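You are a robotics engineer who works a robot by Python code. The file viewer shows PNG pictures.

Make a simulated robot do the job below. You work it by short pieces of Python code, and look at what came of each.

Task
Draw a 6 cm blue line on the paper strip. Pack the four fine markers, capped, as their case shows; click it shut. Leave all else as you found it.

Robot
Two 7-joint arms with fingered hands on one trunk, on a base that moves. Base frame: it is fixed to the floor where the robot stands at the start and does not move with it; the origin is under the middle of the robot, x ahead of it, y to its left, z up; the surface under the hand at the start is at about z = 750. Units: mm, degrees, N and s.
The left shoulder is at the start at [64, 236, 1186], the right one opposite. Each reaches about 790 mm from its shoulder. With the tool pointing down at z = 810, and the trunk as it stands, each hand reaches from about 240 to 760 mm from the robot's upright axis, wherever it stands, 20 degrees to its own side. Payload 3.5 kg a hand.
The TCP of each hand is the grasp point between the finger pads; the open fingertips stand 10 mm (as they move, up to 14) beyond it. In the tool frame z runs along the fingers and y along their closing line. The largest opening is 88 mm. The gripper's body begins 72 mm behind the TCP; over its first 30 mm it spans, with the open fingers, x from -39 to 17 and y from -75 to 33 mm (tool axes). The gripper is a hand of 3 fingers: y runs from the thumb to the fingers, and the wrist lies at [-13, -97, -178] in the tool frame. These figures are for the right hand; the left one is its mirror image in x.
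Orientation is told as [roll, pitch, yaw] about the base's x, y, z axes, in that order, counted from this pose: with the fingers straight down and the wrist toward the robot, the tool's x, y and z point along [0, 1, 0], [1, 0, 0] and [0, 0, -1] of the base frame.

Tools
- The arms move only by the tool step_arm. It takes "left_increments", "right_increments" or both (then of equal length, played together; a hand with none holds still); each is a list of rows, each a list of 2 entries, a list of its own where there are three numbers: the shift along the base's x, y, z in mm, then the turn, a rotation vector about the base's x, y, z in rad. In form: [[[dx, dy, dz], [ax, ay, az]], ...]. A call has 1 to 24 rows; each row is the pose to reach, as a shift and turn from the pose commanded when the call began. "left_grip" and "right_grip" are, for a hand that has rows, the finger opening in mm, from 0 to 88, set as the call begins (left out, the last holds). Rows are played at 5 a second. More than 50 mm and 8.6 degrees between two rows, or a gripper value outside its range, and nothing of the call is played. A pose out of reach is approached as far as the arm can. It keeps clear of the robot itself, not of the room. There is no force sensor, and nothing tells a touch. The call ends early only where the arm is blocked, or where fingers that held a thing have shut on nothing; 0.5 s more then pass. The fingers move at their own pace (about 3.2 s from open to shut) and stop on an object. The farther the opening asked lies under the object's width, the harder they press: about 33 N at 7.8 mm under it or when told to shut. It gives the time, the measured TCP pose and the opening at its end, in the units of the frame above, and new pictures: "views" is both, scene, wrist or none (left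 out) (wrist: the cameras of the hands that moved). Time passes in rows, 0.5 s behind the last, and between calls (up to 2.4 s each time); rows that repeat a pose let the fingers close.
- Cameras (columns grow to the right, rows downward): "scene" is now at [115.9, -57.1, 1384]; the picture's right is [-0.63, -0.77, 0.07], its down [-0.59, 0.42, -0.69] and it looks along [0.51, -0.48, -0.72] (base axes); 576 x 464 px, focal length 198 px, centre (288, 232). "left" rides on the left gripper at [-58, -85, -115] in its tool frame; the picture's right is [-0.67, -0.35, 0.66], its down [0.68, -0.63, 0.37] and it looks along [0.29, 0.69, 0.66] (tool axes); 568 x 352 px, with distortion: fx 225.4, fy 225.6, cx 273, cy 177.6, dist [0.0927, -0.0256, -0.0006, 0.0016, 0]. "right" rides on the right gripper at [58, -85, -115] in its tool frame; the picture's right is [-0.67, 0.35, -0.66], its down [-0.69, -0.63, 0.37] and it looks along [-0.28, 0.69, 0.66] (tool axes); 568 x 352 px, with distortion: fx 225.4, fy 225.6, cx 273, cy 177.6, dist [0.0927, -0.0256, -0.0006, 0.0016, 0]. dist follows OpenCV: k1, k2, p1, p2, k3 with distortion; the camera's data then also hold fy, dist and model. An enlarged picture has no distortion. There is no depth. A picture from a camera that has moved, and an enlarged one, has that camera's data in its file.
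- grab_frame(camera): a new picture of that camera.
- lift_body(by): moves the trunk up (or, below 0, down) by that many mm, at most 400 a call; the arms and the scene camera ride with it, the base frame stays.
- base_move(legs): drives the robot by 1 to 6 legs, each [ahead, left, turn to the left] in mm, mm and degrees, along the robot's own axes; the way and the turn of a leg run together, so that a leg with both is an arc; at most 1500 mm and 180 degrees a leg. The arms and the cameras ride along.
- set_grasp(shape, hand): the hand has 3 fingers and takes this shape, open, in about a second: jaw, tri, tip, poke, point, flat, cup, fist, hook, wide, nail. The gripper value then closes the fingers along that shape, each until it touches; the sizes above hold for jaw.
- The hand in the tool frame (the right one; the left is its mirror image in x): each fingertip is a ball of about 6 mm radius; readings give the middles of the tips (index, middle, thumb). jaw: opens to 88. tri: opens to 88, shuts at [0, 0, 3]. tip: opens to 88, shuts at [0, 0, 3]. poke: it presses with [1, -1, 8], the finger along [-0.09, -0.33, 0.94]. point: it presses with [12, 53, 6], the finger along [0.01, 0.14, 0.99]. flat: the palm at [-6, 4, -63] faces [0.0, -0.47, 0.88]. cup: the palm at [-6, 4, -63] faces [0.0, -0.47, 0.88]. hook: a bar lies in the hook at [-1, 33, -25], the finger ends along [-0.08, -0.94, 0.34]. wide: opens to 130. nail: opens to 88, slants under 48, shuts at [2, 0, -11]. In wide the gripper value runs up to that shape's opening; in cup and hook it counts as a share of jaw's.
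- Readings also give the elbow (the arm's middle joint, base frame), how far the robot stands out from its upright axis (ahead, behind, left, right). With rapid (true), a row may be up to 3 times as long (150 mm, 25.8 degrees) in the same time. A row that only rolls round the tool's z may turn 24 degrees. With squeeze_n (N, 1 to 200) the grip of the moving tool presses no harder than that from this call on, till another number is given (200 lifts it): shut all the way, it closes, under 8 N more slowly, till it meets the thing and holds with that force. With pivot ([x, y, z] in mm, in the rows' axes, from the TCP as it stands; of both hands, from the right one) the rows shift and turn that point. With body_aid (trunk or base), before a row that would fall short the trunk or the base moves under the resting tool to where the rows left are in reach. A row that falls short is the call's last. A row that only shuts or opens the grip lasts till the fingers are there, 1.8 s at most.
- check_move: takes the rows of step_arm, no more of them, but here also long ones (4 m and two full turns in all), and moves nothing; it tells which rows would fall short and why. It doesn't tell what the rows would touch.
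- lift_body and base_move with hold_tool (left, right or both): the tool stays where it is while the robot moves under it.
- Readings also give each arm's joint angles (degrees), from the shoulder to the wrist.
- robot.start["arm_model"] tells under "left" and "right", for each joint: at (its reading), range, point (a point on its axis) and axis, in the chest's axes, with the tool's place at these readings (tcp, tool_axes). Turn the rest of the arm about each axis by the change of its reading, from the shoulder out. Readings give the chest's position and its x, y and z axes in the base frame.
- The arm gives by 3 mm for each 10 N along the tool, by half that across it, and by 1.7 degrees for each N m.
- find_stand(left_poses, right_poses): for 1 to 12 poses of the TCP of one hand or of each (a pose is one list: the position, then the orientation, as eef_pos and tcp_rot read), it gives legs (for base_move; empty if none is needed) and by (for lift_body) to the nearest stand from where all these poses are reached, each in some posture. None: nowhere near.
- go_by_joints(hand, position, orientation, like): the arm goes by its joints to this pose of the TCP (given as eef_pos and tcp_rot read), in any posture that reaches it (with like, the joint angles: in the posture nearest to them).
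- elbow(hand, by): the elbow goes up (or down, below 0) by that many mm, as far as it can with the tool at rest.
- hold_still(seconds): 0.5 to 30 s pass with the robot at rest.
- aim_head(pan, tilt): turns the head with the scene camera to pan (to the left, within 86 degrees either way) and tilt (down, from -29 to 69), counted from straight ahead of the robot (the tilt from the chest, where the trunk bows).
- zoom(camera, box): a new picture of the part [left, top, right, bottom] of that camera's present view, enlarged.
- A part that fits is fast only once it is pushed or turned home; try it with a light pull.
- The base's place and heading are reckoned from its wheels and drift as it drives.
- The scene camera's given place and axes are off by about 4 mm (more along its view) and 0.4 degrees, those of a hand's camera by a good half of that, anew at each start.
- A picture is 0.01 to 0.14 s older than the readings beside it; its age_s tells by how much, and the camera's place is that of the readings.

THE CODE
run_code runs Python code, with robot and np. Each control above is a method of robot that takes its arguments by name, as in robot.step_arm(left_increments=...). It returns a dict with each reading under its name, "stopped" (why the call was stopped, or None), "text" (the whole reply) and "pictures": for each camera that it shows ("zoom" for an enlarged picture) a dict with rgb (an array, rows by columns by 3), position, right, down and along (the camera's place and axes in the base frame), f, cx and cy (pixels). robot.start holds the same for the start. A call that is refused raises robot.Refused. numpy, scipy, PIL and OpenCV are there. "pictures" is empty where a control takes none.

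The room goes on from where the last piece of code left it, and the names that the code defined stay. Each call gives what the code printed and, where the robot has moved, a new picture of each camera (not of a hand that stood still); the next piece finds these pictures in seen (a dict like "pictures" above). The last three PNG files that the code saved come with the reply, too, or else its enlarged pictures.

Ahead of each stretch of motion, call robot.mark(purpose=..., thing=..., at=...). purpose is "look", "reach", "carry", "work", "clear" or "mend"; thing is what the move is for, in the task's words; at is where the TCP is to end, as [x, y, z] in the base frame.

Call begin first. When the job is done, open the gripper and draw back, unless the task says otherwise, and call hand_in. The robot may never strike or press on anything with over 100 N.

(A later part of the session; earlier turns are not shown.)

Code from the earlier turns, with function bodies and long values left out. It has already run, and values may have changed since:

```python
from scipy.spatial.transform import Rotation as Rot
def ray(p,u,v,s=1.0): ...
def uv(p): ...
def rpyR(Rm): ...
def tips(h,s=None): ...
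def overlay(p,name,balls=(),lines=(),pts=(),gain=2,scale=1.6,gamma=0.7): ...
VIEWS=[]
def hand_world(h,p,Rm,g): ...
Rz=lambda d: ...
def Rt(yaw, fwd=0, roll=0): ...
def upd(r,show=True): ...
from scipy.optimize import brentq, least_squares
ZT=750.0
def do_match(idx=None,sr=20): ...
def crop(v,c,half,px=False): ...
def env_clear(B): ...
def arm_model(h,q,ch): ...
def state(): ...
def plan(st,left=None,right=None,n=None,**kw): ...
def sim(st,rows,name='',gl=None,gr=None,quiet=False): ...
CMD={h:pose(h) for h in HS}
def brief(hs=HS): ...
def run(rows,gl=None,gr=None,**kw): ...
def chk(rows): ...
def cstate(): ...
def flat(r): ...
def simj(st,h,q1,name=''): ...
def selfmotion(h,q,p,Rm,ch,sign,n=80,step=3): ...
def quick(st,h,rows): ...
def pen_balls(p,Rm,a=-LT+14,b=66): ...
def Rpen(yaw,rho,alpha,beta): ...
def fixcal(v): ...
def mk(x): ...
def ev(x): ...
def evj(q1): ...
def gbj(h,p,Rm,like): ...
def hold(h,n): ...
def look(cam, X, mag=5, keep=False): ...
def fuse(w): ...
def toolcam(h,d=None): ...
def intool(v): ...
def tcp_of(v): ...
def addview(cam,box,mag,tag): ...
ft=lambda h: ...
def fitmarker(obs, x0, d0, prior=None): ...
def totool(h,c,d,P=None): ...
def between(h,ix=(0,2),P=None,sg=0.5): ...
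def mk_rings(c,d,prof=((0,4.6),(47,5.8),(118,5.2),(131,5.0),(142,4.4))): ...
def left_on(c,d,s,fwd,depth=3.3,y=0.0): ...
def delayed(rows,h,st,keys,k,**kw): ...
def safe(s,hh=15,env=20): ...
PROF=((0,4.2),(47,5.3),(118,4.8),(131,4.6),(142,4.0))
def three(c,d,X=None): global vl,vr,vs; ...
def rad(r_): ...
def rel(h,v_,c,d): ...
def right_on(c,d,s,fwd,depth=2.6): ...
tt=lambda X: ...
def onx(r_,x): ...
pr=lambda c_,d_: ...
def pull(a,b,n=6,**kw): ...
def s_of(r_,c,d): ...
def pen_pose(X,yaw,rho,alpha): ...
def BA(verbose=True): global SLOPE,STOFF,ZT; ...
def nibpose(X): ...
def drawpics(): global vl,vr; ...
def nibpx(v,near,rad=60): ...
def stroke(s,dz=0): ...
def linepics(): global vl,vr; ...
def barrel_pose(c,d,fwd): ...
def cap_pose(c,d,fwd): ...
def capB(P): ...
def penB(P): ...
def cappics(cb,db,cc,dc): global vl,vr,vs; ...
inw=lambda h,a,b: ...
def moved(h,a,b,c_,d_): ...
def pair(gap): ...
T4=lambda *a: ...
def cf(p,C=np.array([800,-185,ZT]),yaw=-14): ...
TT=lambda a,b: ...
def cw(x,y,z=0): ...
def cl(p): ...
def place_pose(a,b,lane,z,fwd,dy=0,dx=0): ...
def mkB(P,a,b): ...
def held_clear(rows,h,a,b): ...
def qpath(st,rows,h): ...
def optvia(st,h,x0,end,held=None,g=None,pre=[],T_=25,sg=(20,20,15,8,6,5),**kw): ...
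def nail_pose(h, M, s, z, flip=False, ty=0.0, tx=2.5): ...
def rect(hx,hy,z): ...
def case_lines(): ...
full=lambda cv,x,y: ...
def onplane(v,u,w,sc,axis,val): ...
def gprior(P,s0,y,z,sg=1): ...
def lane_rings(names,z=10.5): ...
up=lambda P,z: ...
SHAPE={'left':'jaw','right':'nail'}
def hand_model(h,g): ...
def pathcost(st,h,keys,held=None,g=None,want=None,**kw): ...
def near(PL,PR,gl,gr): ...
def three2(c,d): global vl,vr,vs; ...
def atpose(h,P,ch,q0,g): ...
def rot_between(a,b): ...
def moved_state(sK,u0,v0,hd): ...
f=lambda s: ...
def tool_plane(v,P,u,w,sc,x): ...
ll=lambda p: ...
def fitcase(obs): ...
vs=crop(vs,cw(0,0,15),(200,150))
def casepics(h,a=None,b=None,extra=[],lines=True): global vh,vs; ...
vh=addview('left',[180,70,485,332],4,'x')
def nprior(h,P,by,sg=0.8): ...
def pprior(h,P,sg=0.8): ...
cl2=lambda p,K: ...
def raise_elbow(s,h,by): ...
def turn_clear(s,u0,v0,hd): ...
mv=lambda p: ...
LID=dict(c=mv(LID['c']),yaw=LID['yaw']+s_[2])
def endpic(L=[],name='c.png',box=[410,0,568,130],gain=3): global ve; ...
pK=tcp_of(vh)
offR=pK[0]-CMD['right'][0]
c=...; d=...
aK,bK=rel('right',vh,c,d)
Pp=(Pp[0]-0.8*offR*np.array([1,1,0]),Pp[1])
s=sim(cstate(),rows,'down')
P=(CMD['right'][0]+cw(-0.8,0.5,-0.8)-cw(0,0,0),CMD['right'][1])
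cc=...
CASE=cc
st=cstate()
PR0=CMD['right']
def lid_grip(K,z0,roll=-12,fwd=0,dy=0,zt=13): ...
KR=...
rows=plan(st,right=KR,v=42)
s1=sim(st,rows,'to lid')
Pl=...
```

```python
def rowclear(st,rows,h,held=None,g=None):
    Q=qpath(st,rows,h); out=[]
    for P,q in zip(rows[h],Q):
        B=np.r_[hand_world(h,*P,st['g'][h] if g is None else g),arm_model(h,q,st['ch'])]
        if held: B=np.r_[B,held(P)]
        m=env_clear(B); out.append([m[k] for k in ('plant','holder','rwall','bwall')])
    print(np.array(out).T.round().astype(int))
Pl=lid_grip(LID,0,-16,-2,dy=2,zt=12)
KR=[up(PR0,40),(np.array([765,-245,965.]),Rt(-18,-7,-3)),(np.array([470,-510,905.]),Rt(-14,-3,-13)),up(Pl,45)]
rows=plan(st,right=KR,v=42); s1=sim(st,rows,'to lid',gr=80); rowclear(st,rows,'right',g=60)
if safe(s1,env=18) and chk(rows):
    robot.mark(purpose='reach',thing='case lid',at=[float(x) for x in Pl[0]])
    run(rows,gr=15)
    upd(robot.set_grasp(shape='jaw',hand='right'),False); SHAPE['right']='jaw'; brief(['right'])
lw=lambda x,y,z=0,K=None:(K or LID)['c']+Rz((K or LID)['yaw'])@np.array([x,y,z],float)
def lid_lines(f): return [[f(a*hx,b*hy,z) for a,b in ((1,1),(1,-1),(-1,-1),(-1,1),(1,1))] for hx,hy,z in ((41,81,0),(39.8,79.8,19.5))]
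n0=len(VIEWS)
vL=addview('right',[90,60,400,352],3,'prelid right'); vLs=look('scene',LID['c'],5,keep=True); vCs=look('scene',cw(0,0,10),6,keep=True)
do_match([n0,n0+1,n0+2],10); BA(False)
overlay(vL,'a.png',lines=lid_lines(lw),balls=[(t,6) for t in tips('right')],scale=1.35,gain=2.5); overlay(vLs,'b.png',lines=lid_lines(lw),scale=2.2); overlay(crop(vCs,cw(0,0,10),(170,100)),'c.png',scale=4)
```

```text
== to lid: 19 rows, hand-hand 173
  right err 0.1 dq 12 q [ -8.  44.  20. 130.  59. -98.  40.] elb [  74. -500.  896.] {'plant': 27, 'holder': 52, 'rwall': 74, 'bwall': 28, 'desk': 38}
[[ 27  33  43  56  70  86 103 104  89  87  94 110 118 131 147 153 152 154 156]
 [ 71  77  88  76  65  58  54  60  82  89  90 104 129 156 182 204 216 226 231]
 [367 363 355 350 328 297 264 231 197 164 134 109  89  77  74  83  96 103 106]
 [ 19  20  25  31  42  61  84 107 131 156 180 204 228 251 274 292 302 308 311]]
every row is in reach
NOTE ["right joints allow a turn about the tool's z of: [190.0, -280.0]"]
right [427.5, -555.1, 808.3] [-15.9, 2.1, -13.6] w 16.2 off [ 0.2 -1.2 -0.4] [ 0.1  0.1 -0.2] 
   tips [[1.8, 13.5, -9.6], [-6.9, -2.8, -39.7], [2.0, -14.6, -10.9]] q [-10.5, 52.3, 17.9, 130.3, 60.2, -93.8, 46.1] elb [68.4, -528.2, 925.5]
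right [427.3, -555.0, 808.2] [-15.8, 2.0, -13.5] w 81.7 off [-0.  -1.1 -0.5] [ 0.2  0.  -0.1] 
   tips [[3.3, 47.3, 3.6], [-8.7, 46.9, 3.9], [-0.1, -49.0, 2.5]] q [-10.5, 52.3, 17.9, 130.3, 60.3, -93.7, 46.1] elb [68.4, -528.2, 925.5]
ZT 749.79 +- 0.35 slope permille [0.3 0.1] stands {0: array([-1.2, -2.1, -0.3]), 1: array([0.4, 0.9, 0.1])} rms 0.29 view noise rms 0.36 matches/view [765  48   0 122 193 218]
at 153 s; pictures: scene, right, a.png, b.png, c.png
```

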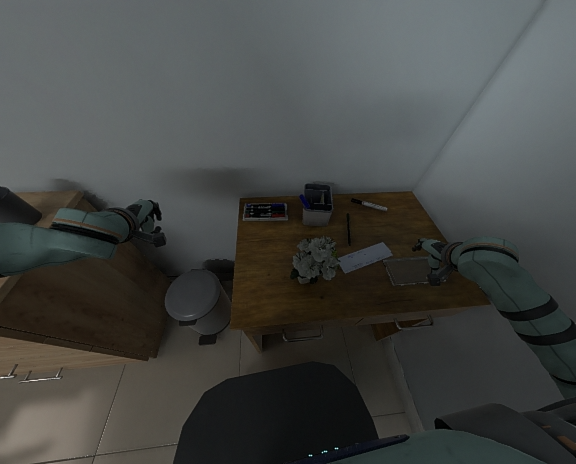

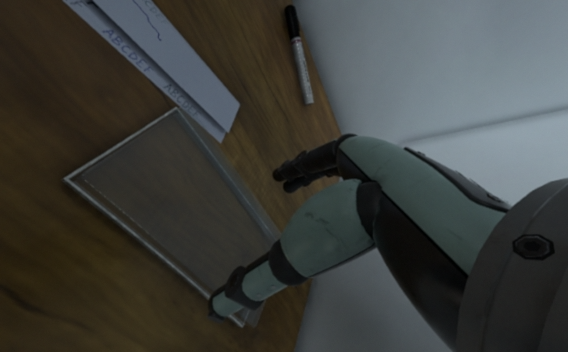

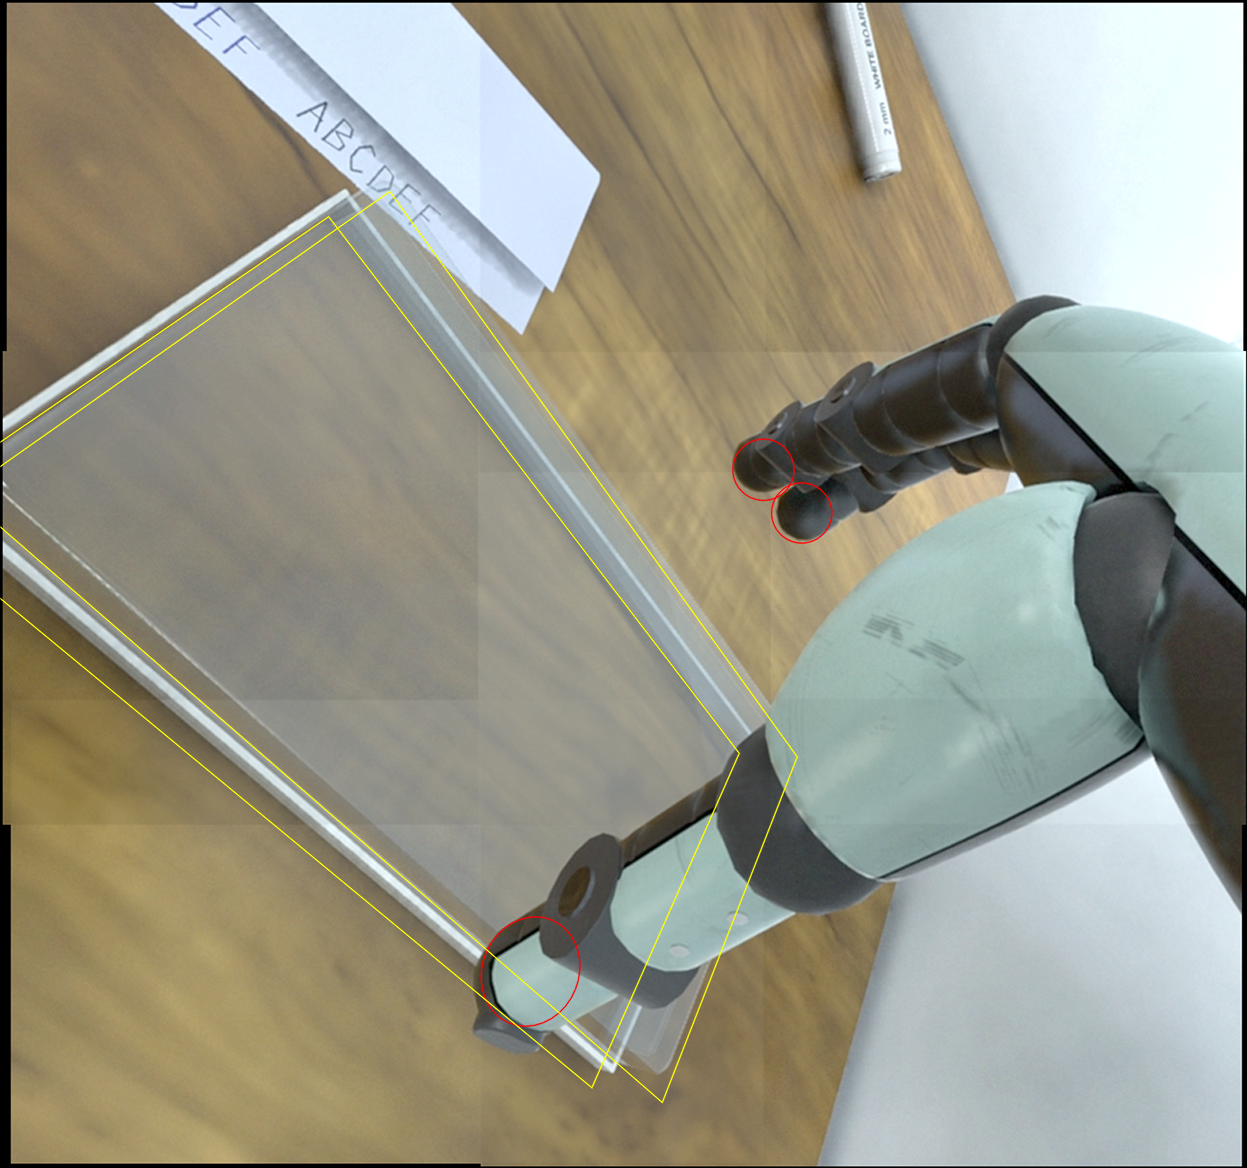

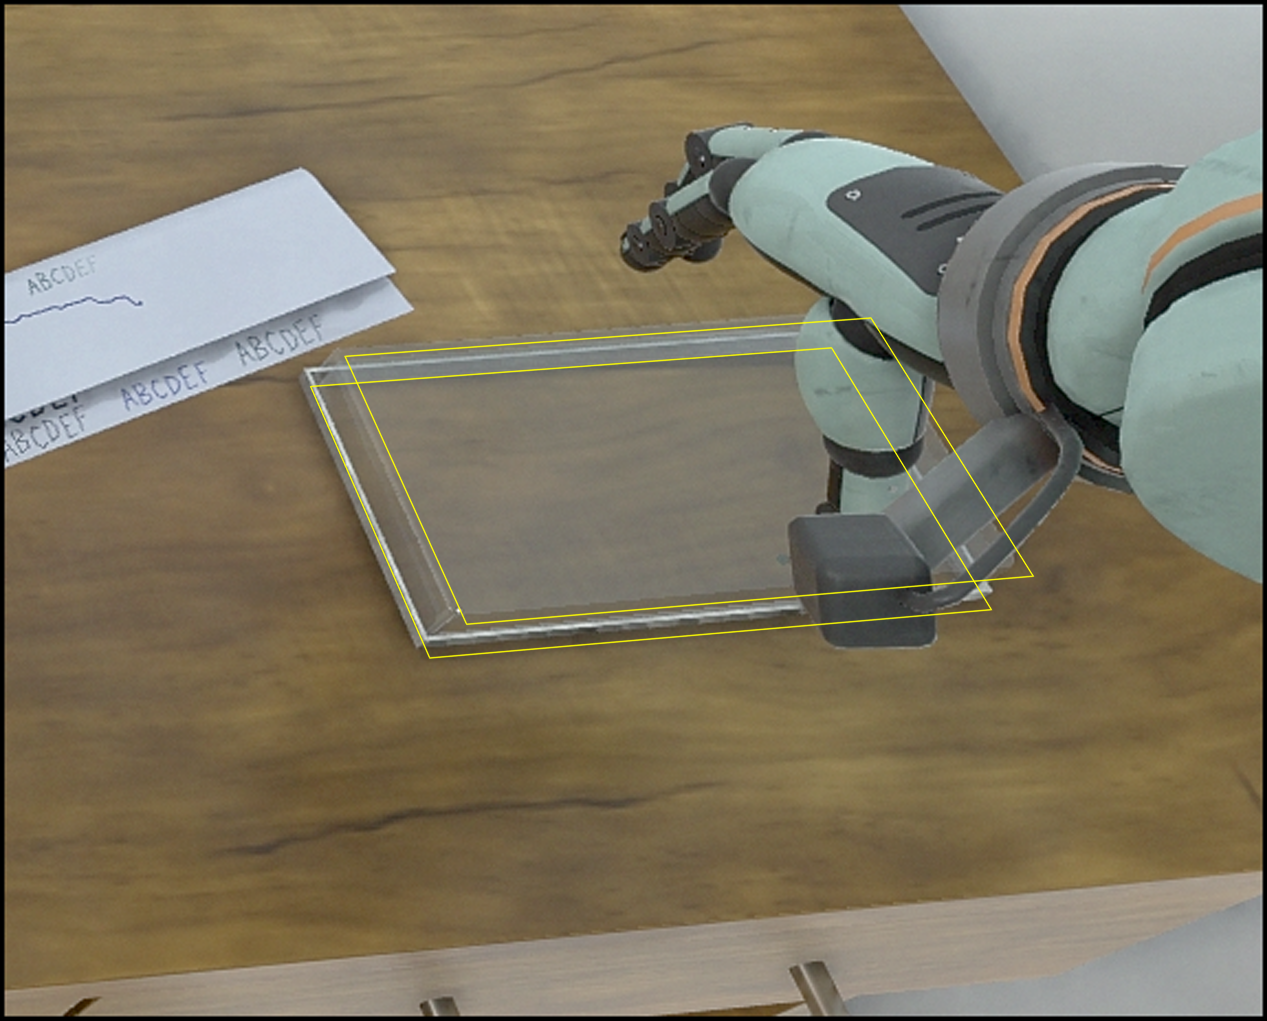

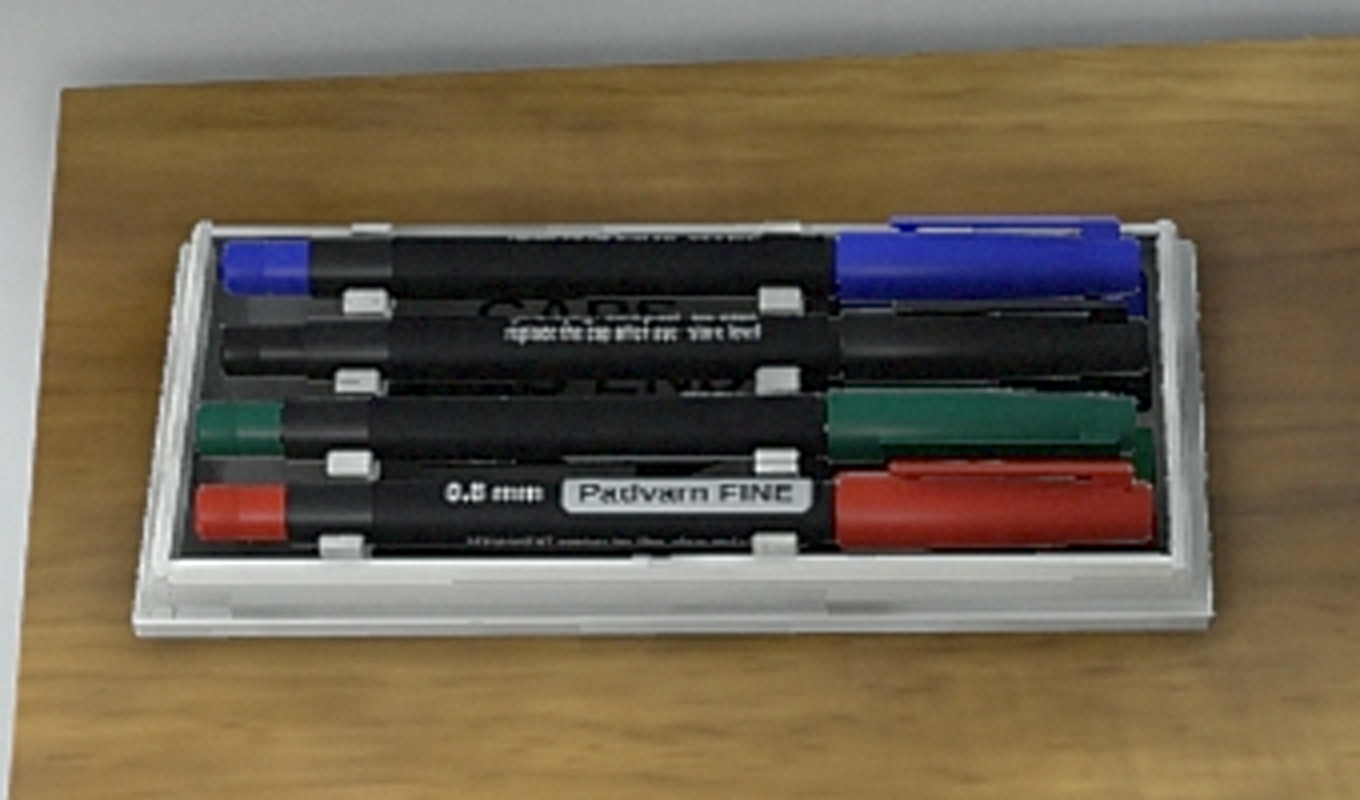

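```python
vL2=addview('right',[45,85,300,345],4,'x'); VIEWS.pop()
for k in ('position','right','down','along'): vL2[k]=vL[k]
overlay(vL2,'a.png',scale=1.25,gain=2.2,gamma=0.9)
```

```text
at 153 s; pictures: a.png
```

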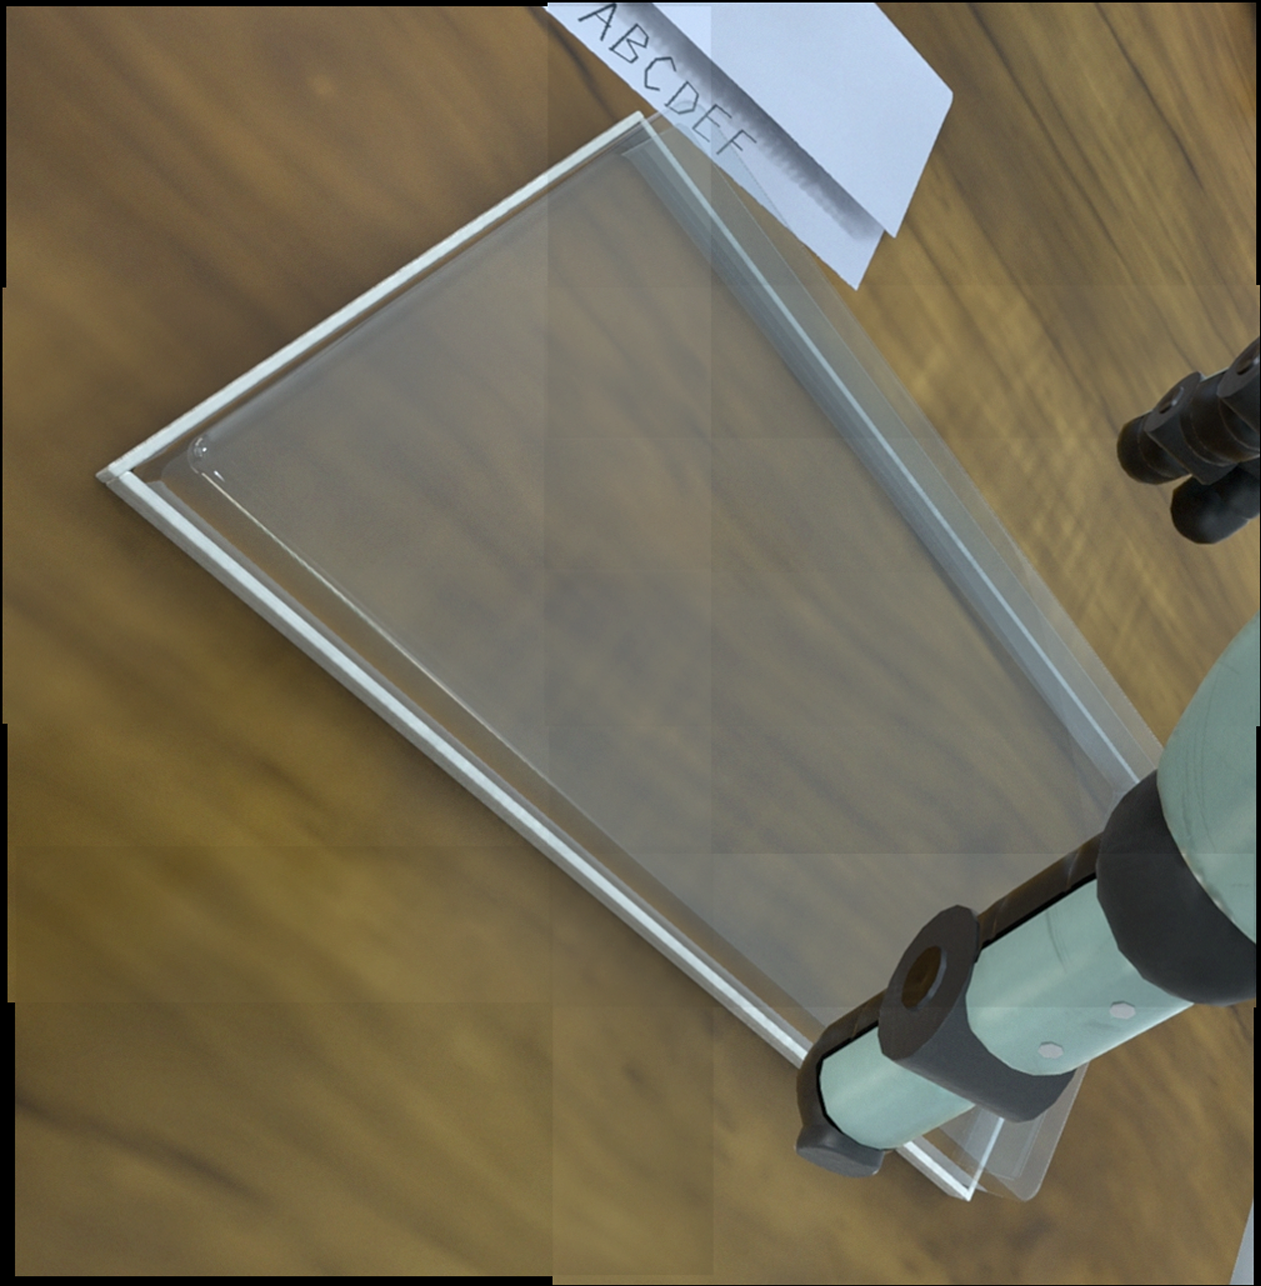

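```python
O=[(ray(vL2,95,476,1.25),(-1,1,0),.4),(ray(vL2,109,473,1.25),(-1,1,1),.4),(ray(vL2,640,110,1.25),(1,1,1),.4),(ray(vL2,970,1202,1.25),(-1,-1,1),.4),
   (ray(vLs,418,649,2.2),(-1,1,0),.7),(ray(vLs,425,641,2.2),(-1,1,1),.7),(ray(vLs,299,378,2.2),(1,1,0),.7),(ray(vLs,305,369,2.2),(1,1,1),.7),(ray(vLs,992,592,2.2),(-1,-1,1),.7)]
def res(x): return np.concatenate([np.cross(np.array([x[0],x[1],ZT])+Rz(x[2])@(np.array(m)*x[3:6])-o,e)/sg for (o,e),m,sg in O])
sol=least_squares(res,[*LID['c'][:2],LID['yaw'],41,81,5]); print(sol.x,np.abs(sol.fun).max())
LID=dict(c=np.array([*sol.x[:2],ZT]),yaw=sol.x[2]); LB=sol.x[3:6]
def lplane(v,u,w,sc,axis,val):
    o,e=ray(v,u,w,sc); o=Rz(LID['yaw']).T@(o-LID['c']); e=Rz(LID['yaw']).T@e; return o+e*(val-o[axis])/e[axis]
for zt in (18,19.5,21): print(zt,lplane(vL2,1000,543,1.25,2,zt),lplane(vL2,1060,1135,1.25,2,zt),lplane(vL2,440,686,1.25,2,zt),lplane(vLs,560,332,2.2,2,zt))
print('band inner',lplane(vL2,133,468,1.25,2,LB[2]),'wall inner bottom',lplane(vL2,622,154,1.25,2,0),lplane(vL2,160,482,1.25,2,0))
def lid_lines(f): return [[f(a*hx,b*hy,z) for a,b in ((1,1),(1,-1),(-1,-1),(-1,1),(1,1))] for hx,hy,z in ((LB[0],LB[1],0),(LB[0],LB[1],LB[2]))]
print(tcp_of(vL)[0]-CMD['right'][0])
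```

```text
[ 430.3 -555.5  -12.7   41.2   81.5    4.9] 0.5025499467508965
18 [37.3 -6.1 18. ] [-28.2 -80.9  18. ] [-39.6  46.2  18. ] [40.  11.1 18. ]
19.5 [36.  -5.1 19.5] [-28.8 -79.1  19.5] [-40.1  46.6  19.5] [39.2 12.3 19.5]
21 [34.7 -4.1 21. ] [-29.3 -77.2  21. ] [-40.5  47.1  21. ] [38.5 13.4 21. ]
band inner [-39.5  80.4   4.9] wall inner bottom [37.5 77.9  0. ] [-37.5  77.6   0. ]
[-0.5 -0.9 -0.2]
at 153 s; pictures: none, as the robot has not moved
```

```python
Pl=lid_grip(LID,0,-16,0,dy=2,zt=11.5); Pl=(Pl[0]+np.array([0.5,0.7,0]),Pl[1])
st=cstate(); rows=plan(st,right=[up(Pl,26),Pl],v=12,ramp=(1,3)); s=sim(st,rows,'down',gr=88)
if chk(rows):
    robot.mark(purpose='reach',thing='case lid',at=[float(x) for x in Pl[0]])
    run(rows,gr=88)
ll=lambda p:Rz(LID['yaw']).T@(p-LID['c'])
print([ll(t) for t in tips('right')])
def lidpic(f=None,name='a.png',extra=[]):
    global vh
    vh=addview('right',[55,55,350,352],3.5,'x'); VIEWS.pop(); overlay(vh,name,lines=(lid_lines(f) if f else [])+extra,balls=[(t,6) for t in tips('right')],scale=1.2,gain=2.2,gamma=0.9)
lidpic(lw)
```

```text
== down: 6 rows, hand-hand 513
  right err 0.2 dq 3 q [-11.  46.  13. 125.  48. -83.  39.] elb [  60. -503.  902.] {'desk': 33}
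every row is in reach
NOTE ["right joints allow a turn about the tool's z of: [190.0, -280.0]"]
right [430.4, -552.7, 764.5] [-16.1, 0.1, -12.8] w 81.4 off [-0.9 -0.4  1.3] [-0.1  0.1 -0.1] 
   tips [[5.4, 48.9, 2.1], [-9.2, 50.5, 3.3], [0.9, -50.0, 0.7]] q [-11.3, 45.9, 13.0, 126.0, 48.4, -83.5, 39.2] elb [55.7, -503.3, 902.8]
[array([48.4,  7.3, 11.1]), array([50. , -7.1, 14. ]), array([-50.5,   3.5,  13.9])]
at 156 s; pictures: scene, right, a.png
```

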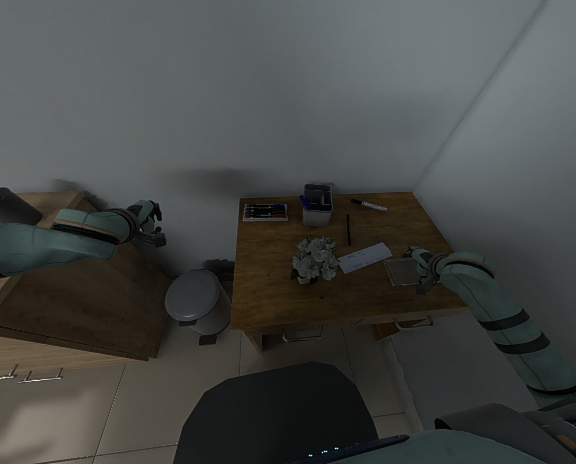

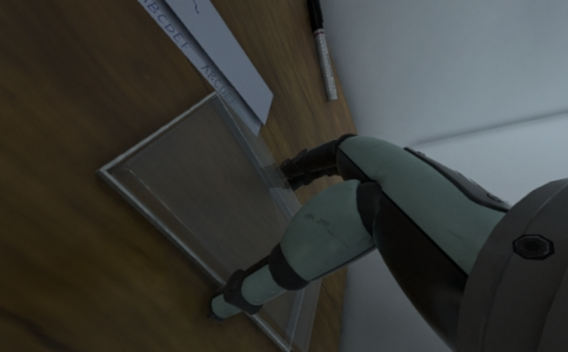

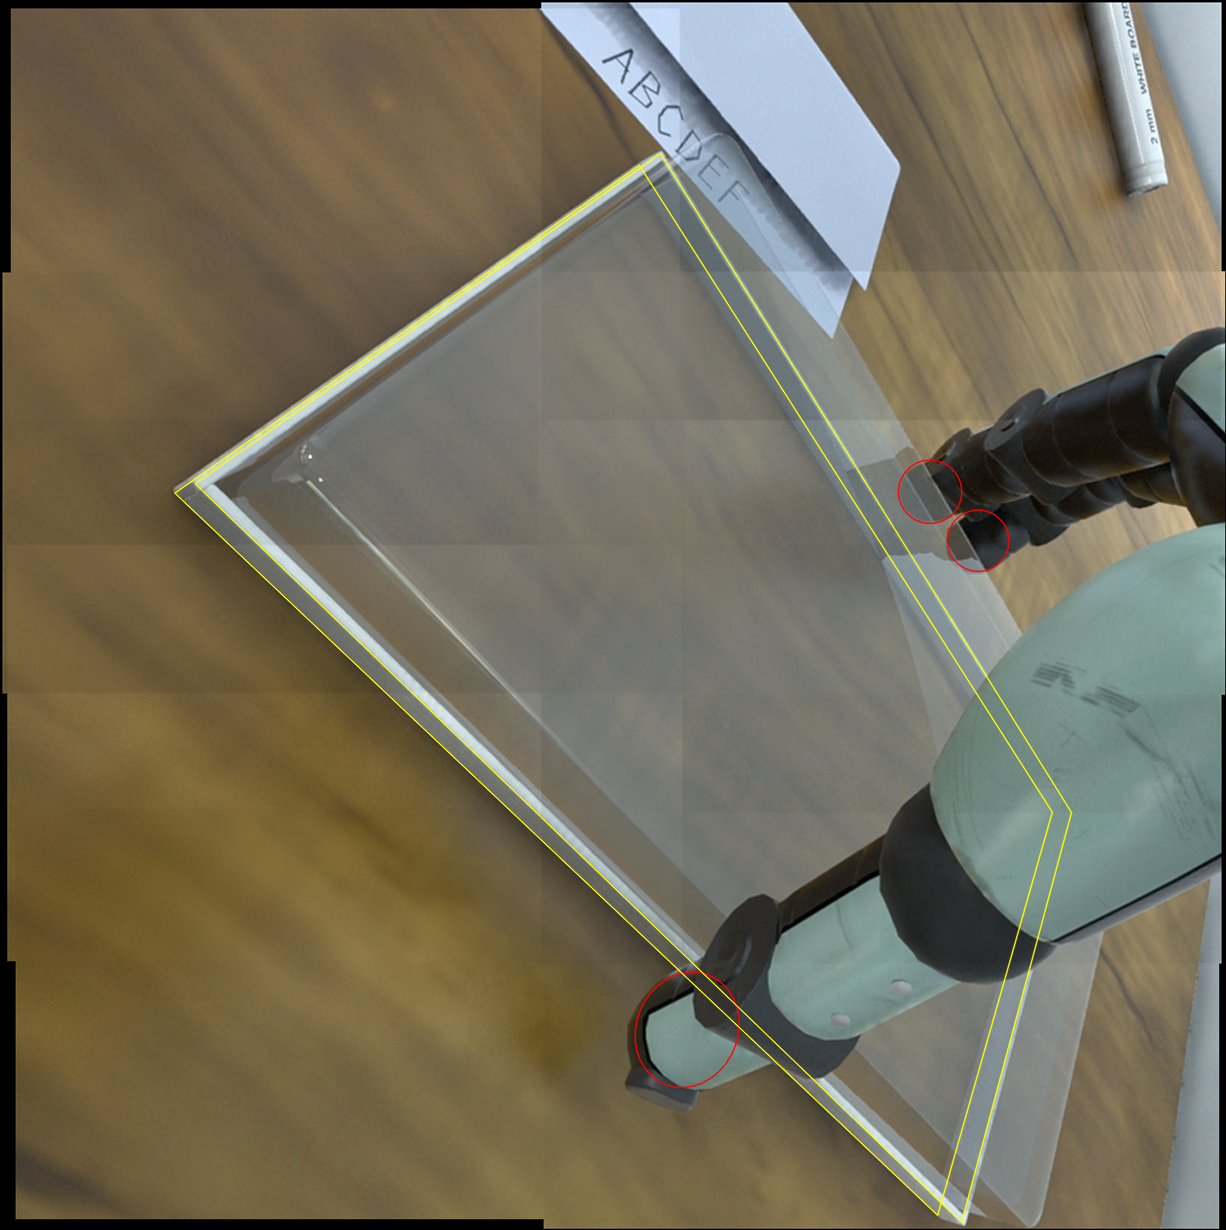

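```python
P=up(CMD['right'],-1.0)
run({'right':[P]*3},gr=0,squeeze_n=10); print([ll(t) for t in tips('right')]); lidpic(lw)
```

```text
NOTE ["right joints allow a turn about the tool's z of: [190.0, -280.0]"]
right [430.7, -554.0, 762.6] [-16.0, 0.0, -12.8] w 73.2 off [-0.6 -1.7  0.4] [-0.   0.  -0.1] 
   tips [[5.3, 45.9, 2.8], [-9.3, 44.9, 3.1], [-0.2, -43.3, 1.6]] q [-11.3, 45.9, 12.9, 125.9, 48.2, -83.3, 39.1] elb [55.7, -503.3, 902.8]
[array([46. ,  5.8,  8.7]), array([45. , -8.3, 12.4]), array([-43.2,   1. ,  11.3])]
at 158 s; pictures: scene, right, a.png
```

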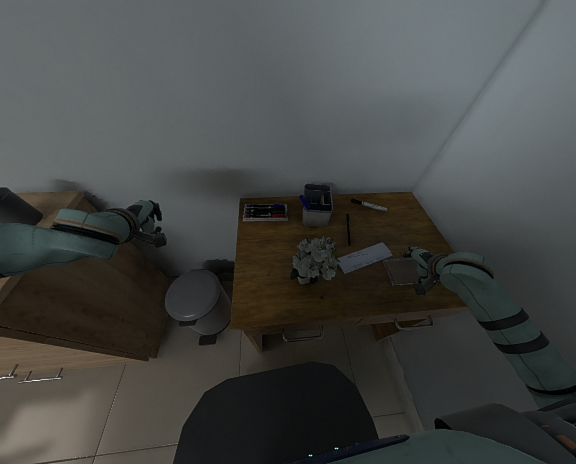

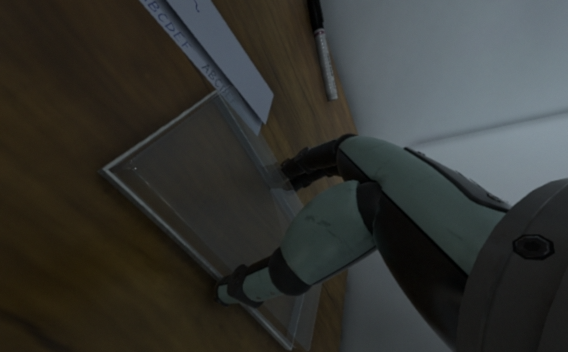

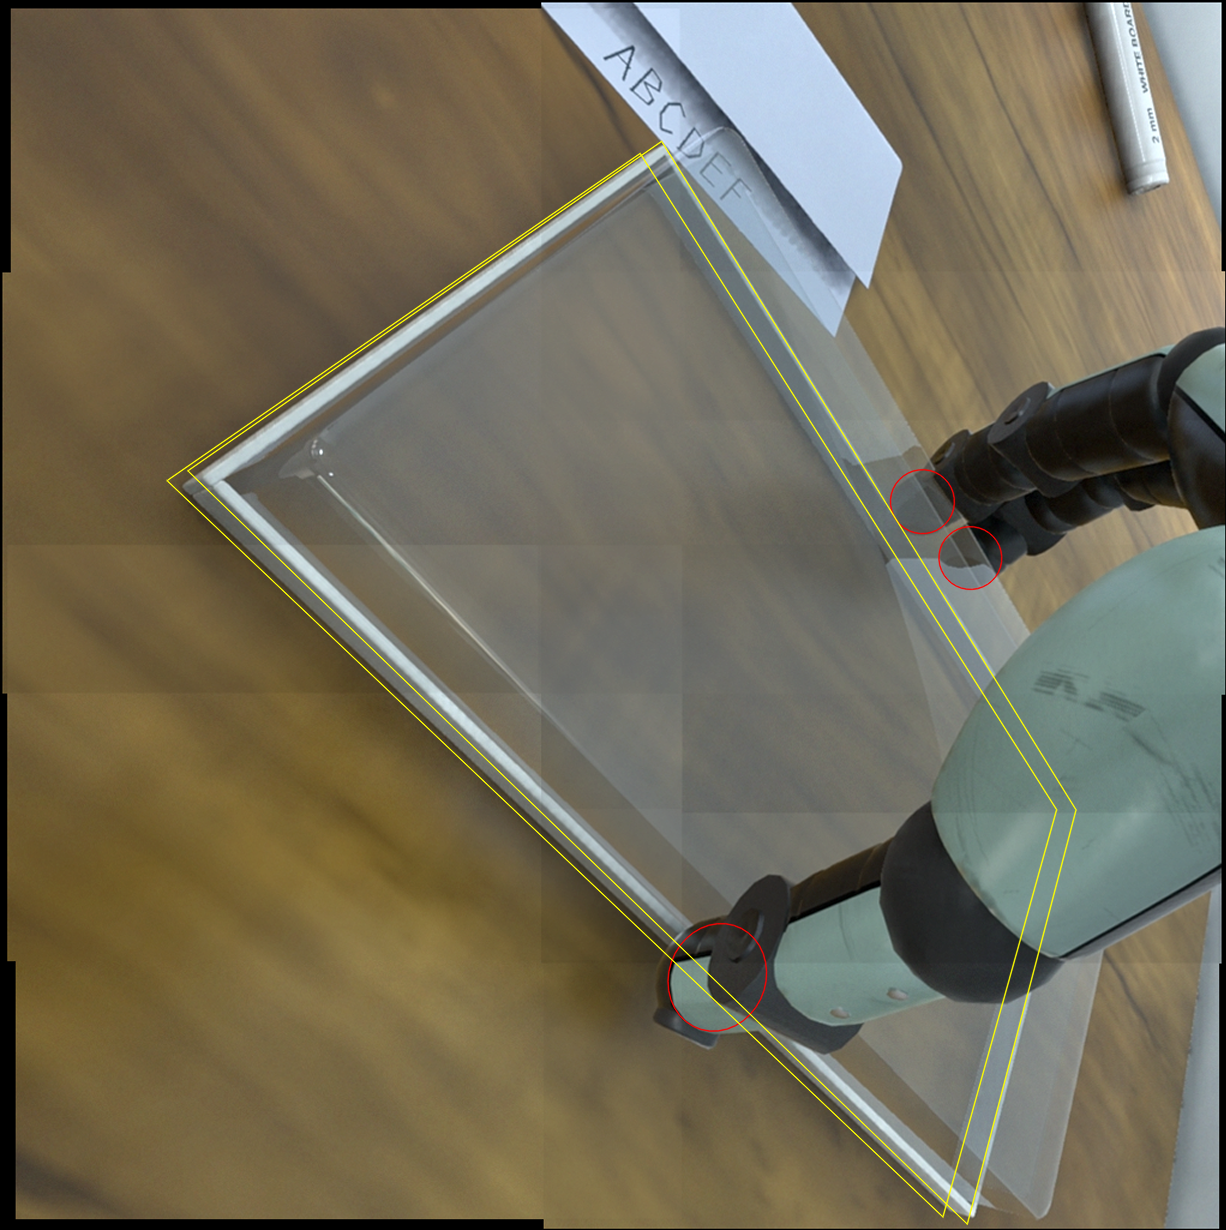

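```python
PR0=CMD['right']; Pc=lid_grip(CASE,4,-16,0,dy=2,zt=11.5)
robot.mark(purpose='carry',thing='case lid',at=[float(x) for x in Pc[0]])
run({'right':[up(PR0,z) for z in (6,15,26,36)]})
P=tcp_of(vh); LT_=(P[1].T@(lw(1.2,-0.5)-P[0]),P[1].T@Rz(LID['yaw']))
def lf(P,T_=None):
    T_=T_ or LT_; return lambda x,y,z=0:P[0]+P[1]@(T_[0]+T_[1]@np.array([x,y,z],float))
lidpic(); overlay(vh,'a.png',lines=lid_lines(lf(tcp_of(vh))),scale=1.2,gain=2.2,gamma=0.9)
```

```text
NOTE ["right joints allow a turn about the tool's z of: [200.0, -280.0]"]
right [432.0, -553.5, 798.0] [-16.0, 0.1, -12.8] w 73.9 off [ 0.7 -1.2 -0.2] [ 0.   0.1 -0.1] 
   tips [[5.6, 44.4, 3.1], [-9.3, 44.9, 3.1], [-0.2, -43.3, 1.6]] q [-10.8, 49.4, 16.6, 129.7, 55.4, -89.9, 43.0] elb [63.2, -516.0, 915.6]
at 159 s; pictures: scene, right, a.png
```

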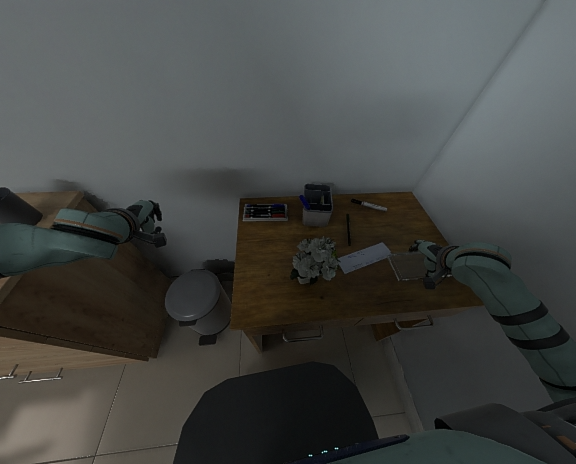

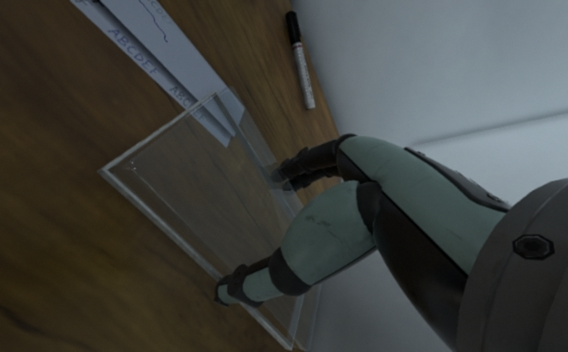

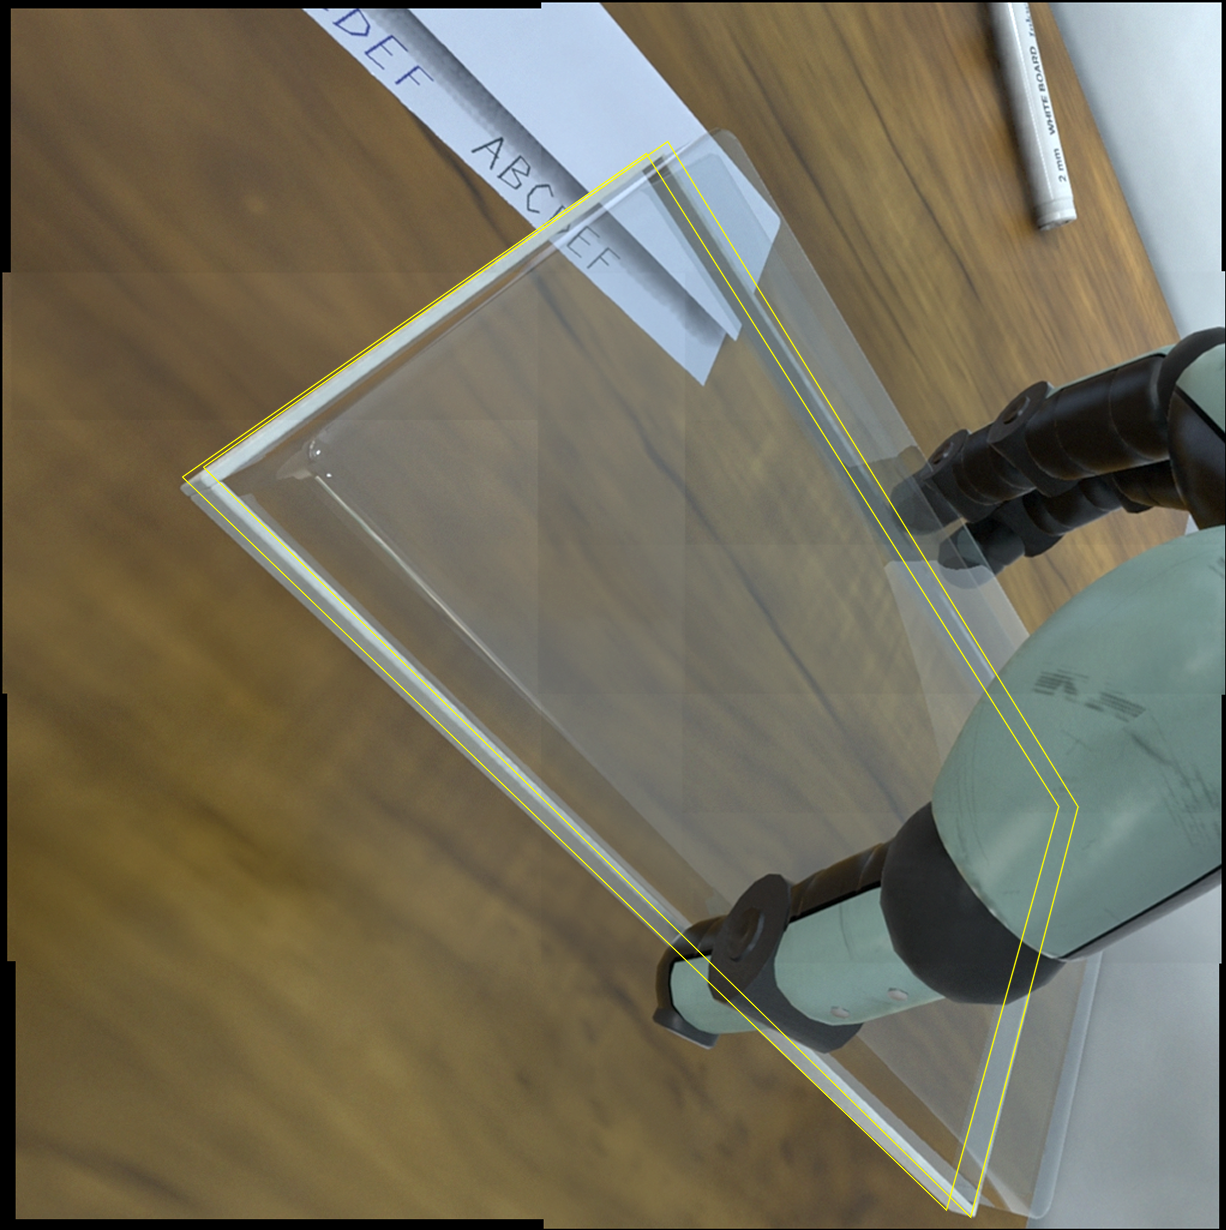

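```python
def fitlid(obs,P,T0,sgp=2,sgr=1.5):
    def mk(x): return (T0[0]+x[:3],Rot.from_rotvec(np.radians(x[3:])).as_matrix()@T0[1])
    def res(x):
        f=lf(P,mk(x)); return np.concatenate([np.cross(f(*(np.array(m)*LB))-o,e)/sg for (o,e),m,sg in obs]+[x[:3]/sgp,x[3:]/sgr])
    sol=least_squares(res,np.zeros(6)); print('lid change',sol.x,'resid',np.abs(sol.fun[:-6]).max().round(1)); return mk(sol.x)
LT_=fitlid([(ray(vh,180,487,1.2),(-1,1,0),.3),(ray(vh,202,479,1.2),(-1,1,1),.3),(ray(vh,663,146,1.2),(1,1,1),.5),(ray(vh,975,1218,1.2),(-1,-1,1),.3)],tcp_of(vh),LT_)
def lid_pose(z,dx=0,dy=0):
    Rm=Rz(CASE['yaw'])@LT_[1].T; return cw(dx,dy,z)-Rm@LT_[0],Rm
LPTS=np.array([[x,y,9] for x in (-33,0,33) for y in np.linspace(-73,73,9)])
lidB=lambda P:np.c_[(LPTS@LT_[1].T+LT_[0])@P[1].T+P[0],np.full(len(LPTS),11.)]
st=cstate(); Ppre=lid_pose(30); print(Ppre[0],rpyR(Ppre[1]))
Rl=lambda y,f,r:Rt(y,f,r)
KR=[(np.array([460,-520,965.]),Rl(-14,0,-15)),(np.array([680,-300,985.]),Rl(-15,0,-15)),(Ppre[0]+cw(0,22,175)-cw(0,0,0),Ppre[1],70),(Ppre[0]+cw(0,14,50)-cw(0,0,0),Ppre[1]),Ppre]
rows=plan(st,right=KR,v=39); s=sim(st,rows,'lid to case'); rowclear(st,rows,'right',held=lidB); s=sim(s,plan(s,right=[lid_pose(4)]),'seat'); print(qpath(st,rows,'right')[::3].round())
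```

```text
lid change [-0.4 -0.3  0.2  0.1 -0.2 -0.4] resid 0.3
[ 795.3 -181.8  792.8] [-15.7  -0.2 -16.7]
== lid to case: 23 rows, hand-hand 126
  right err 0.2 dq 16 q [ 84.   7. -62.  37.  53. -87.  81.] elb [ 468. -263. 1016.] {'plant': 36, 'rwall': 43, 'bwall': 27, 'desk': 61}
[[152 148 139 134 127 117  98  87  74  75  89 102 118 132 114 103 100  94  77  61  49  41  36]
 [191 185 179 176 168 156 146 140 129 105  90  85  83  83  80  77  73  60  44  46  50  44  42]
 [ 86  77  64  51  43  44  55  76 103 132 164 198 234 272 311 350 363 371 371 371 371 371 371]
 [305 302 297 290 276 257 237 217 196 175 154 134 114  94  75  56  38  28  27  28  28  28  28]]
== seat: 3 rows, hand-hand 146
  right err 0.2 dq 3 q [ 84.   4. -64.  30.  51. -80.  79.] elb [ 464. -247. 1009.] {'plant': 26, 'bwall': 28, 'desk': 35}
[[ -10.   50.   17.  130.   57.  -92.   44.]
 [   0.   64.   22.  136.   81. -111.   64.]
 [  37.   79.  -10.  133.   95. -121.   90.]
 [  66.   62.  -36.  120.   98. -136.  106.]
 [  79.   43.  -44.   99.   91. -138.  107.]
 [  89.   22.  -48.   68.   75. -125.   94.]
 [  91.    9.  -56.   42.   60. -100.   83.]
 [  85.    7.  -61.   37.   54.  -88.   82.]]
at 159 s; pictures: none, as the robot has not moved
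```

```python
if chk(rows):
    run(rows); s=sim(state(),plan(cstate(),right=[lid_pose(4)]),'seat')
def lidpics(lines=True):
    global vs
    lidpic(); L=(lid_lines(lf(tcp_of(vh)))[:1]+[rect(34,74,12),rect(40.5,81,0)]) if lines else []
    overlay(vh,'a.png',lines=L,scale=1.2,gain=2.2,gamma=0.9)
    vs=look('scene',cw(0,0,15),6); vs=crop(vs,cw(0,0,15),(170,110)); overlay(vs,'b.png',lines=L,scale=4,gain=1.8)
    endpic(L,gain=2.4)
lidpics()
```

```text
every row is in reach
NOTE ["right joints allow a turn about the tool's z of: [10.0, -60.0]"]
right [793.7, -182.4, 793.1] [-15.6, -0.5, -16.3] w 73.9 off [-1.6 -0.6  0.3] [ 0.  -0.4  0.4] 
   tips [[4.9, 46.0, 2.5], [-9.1, 46.3, 3.6], [0.3, -43.0, 2.2]] q [82.8, 8.3, -59.4, 41.3, 51.4, -89.6, 82.8] elb [465.3, -274.5, 1008.8]
== seat: 3 rows, hand-hand 146
  right err 0.1 dq 5 q [ 83.   4. -61.  32.  49. -82.  80.] elb [ 465. -251. 1006.] {'plant': 23, 'bwall': 28, 'desk': 35}
at 165 s; pictures: scene, right, a.png, b.png, c.png
```

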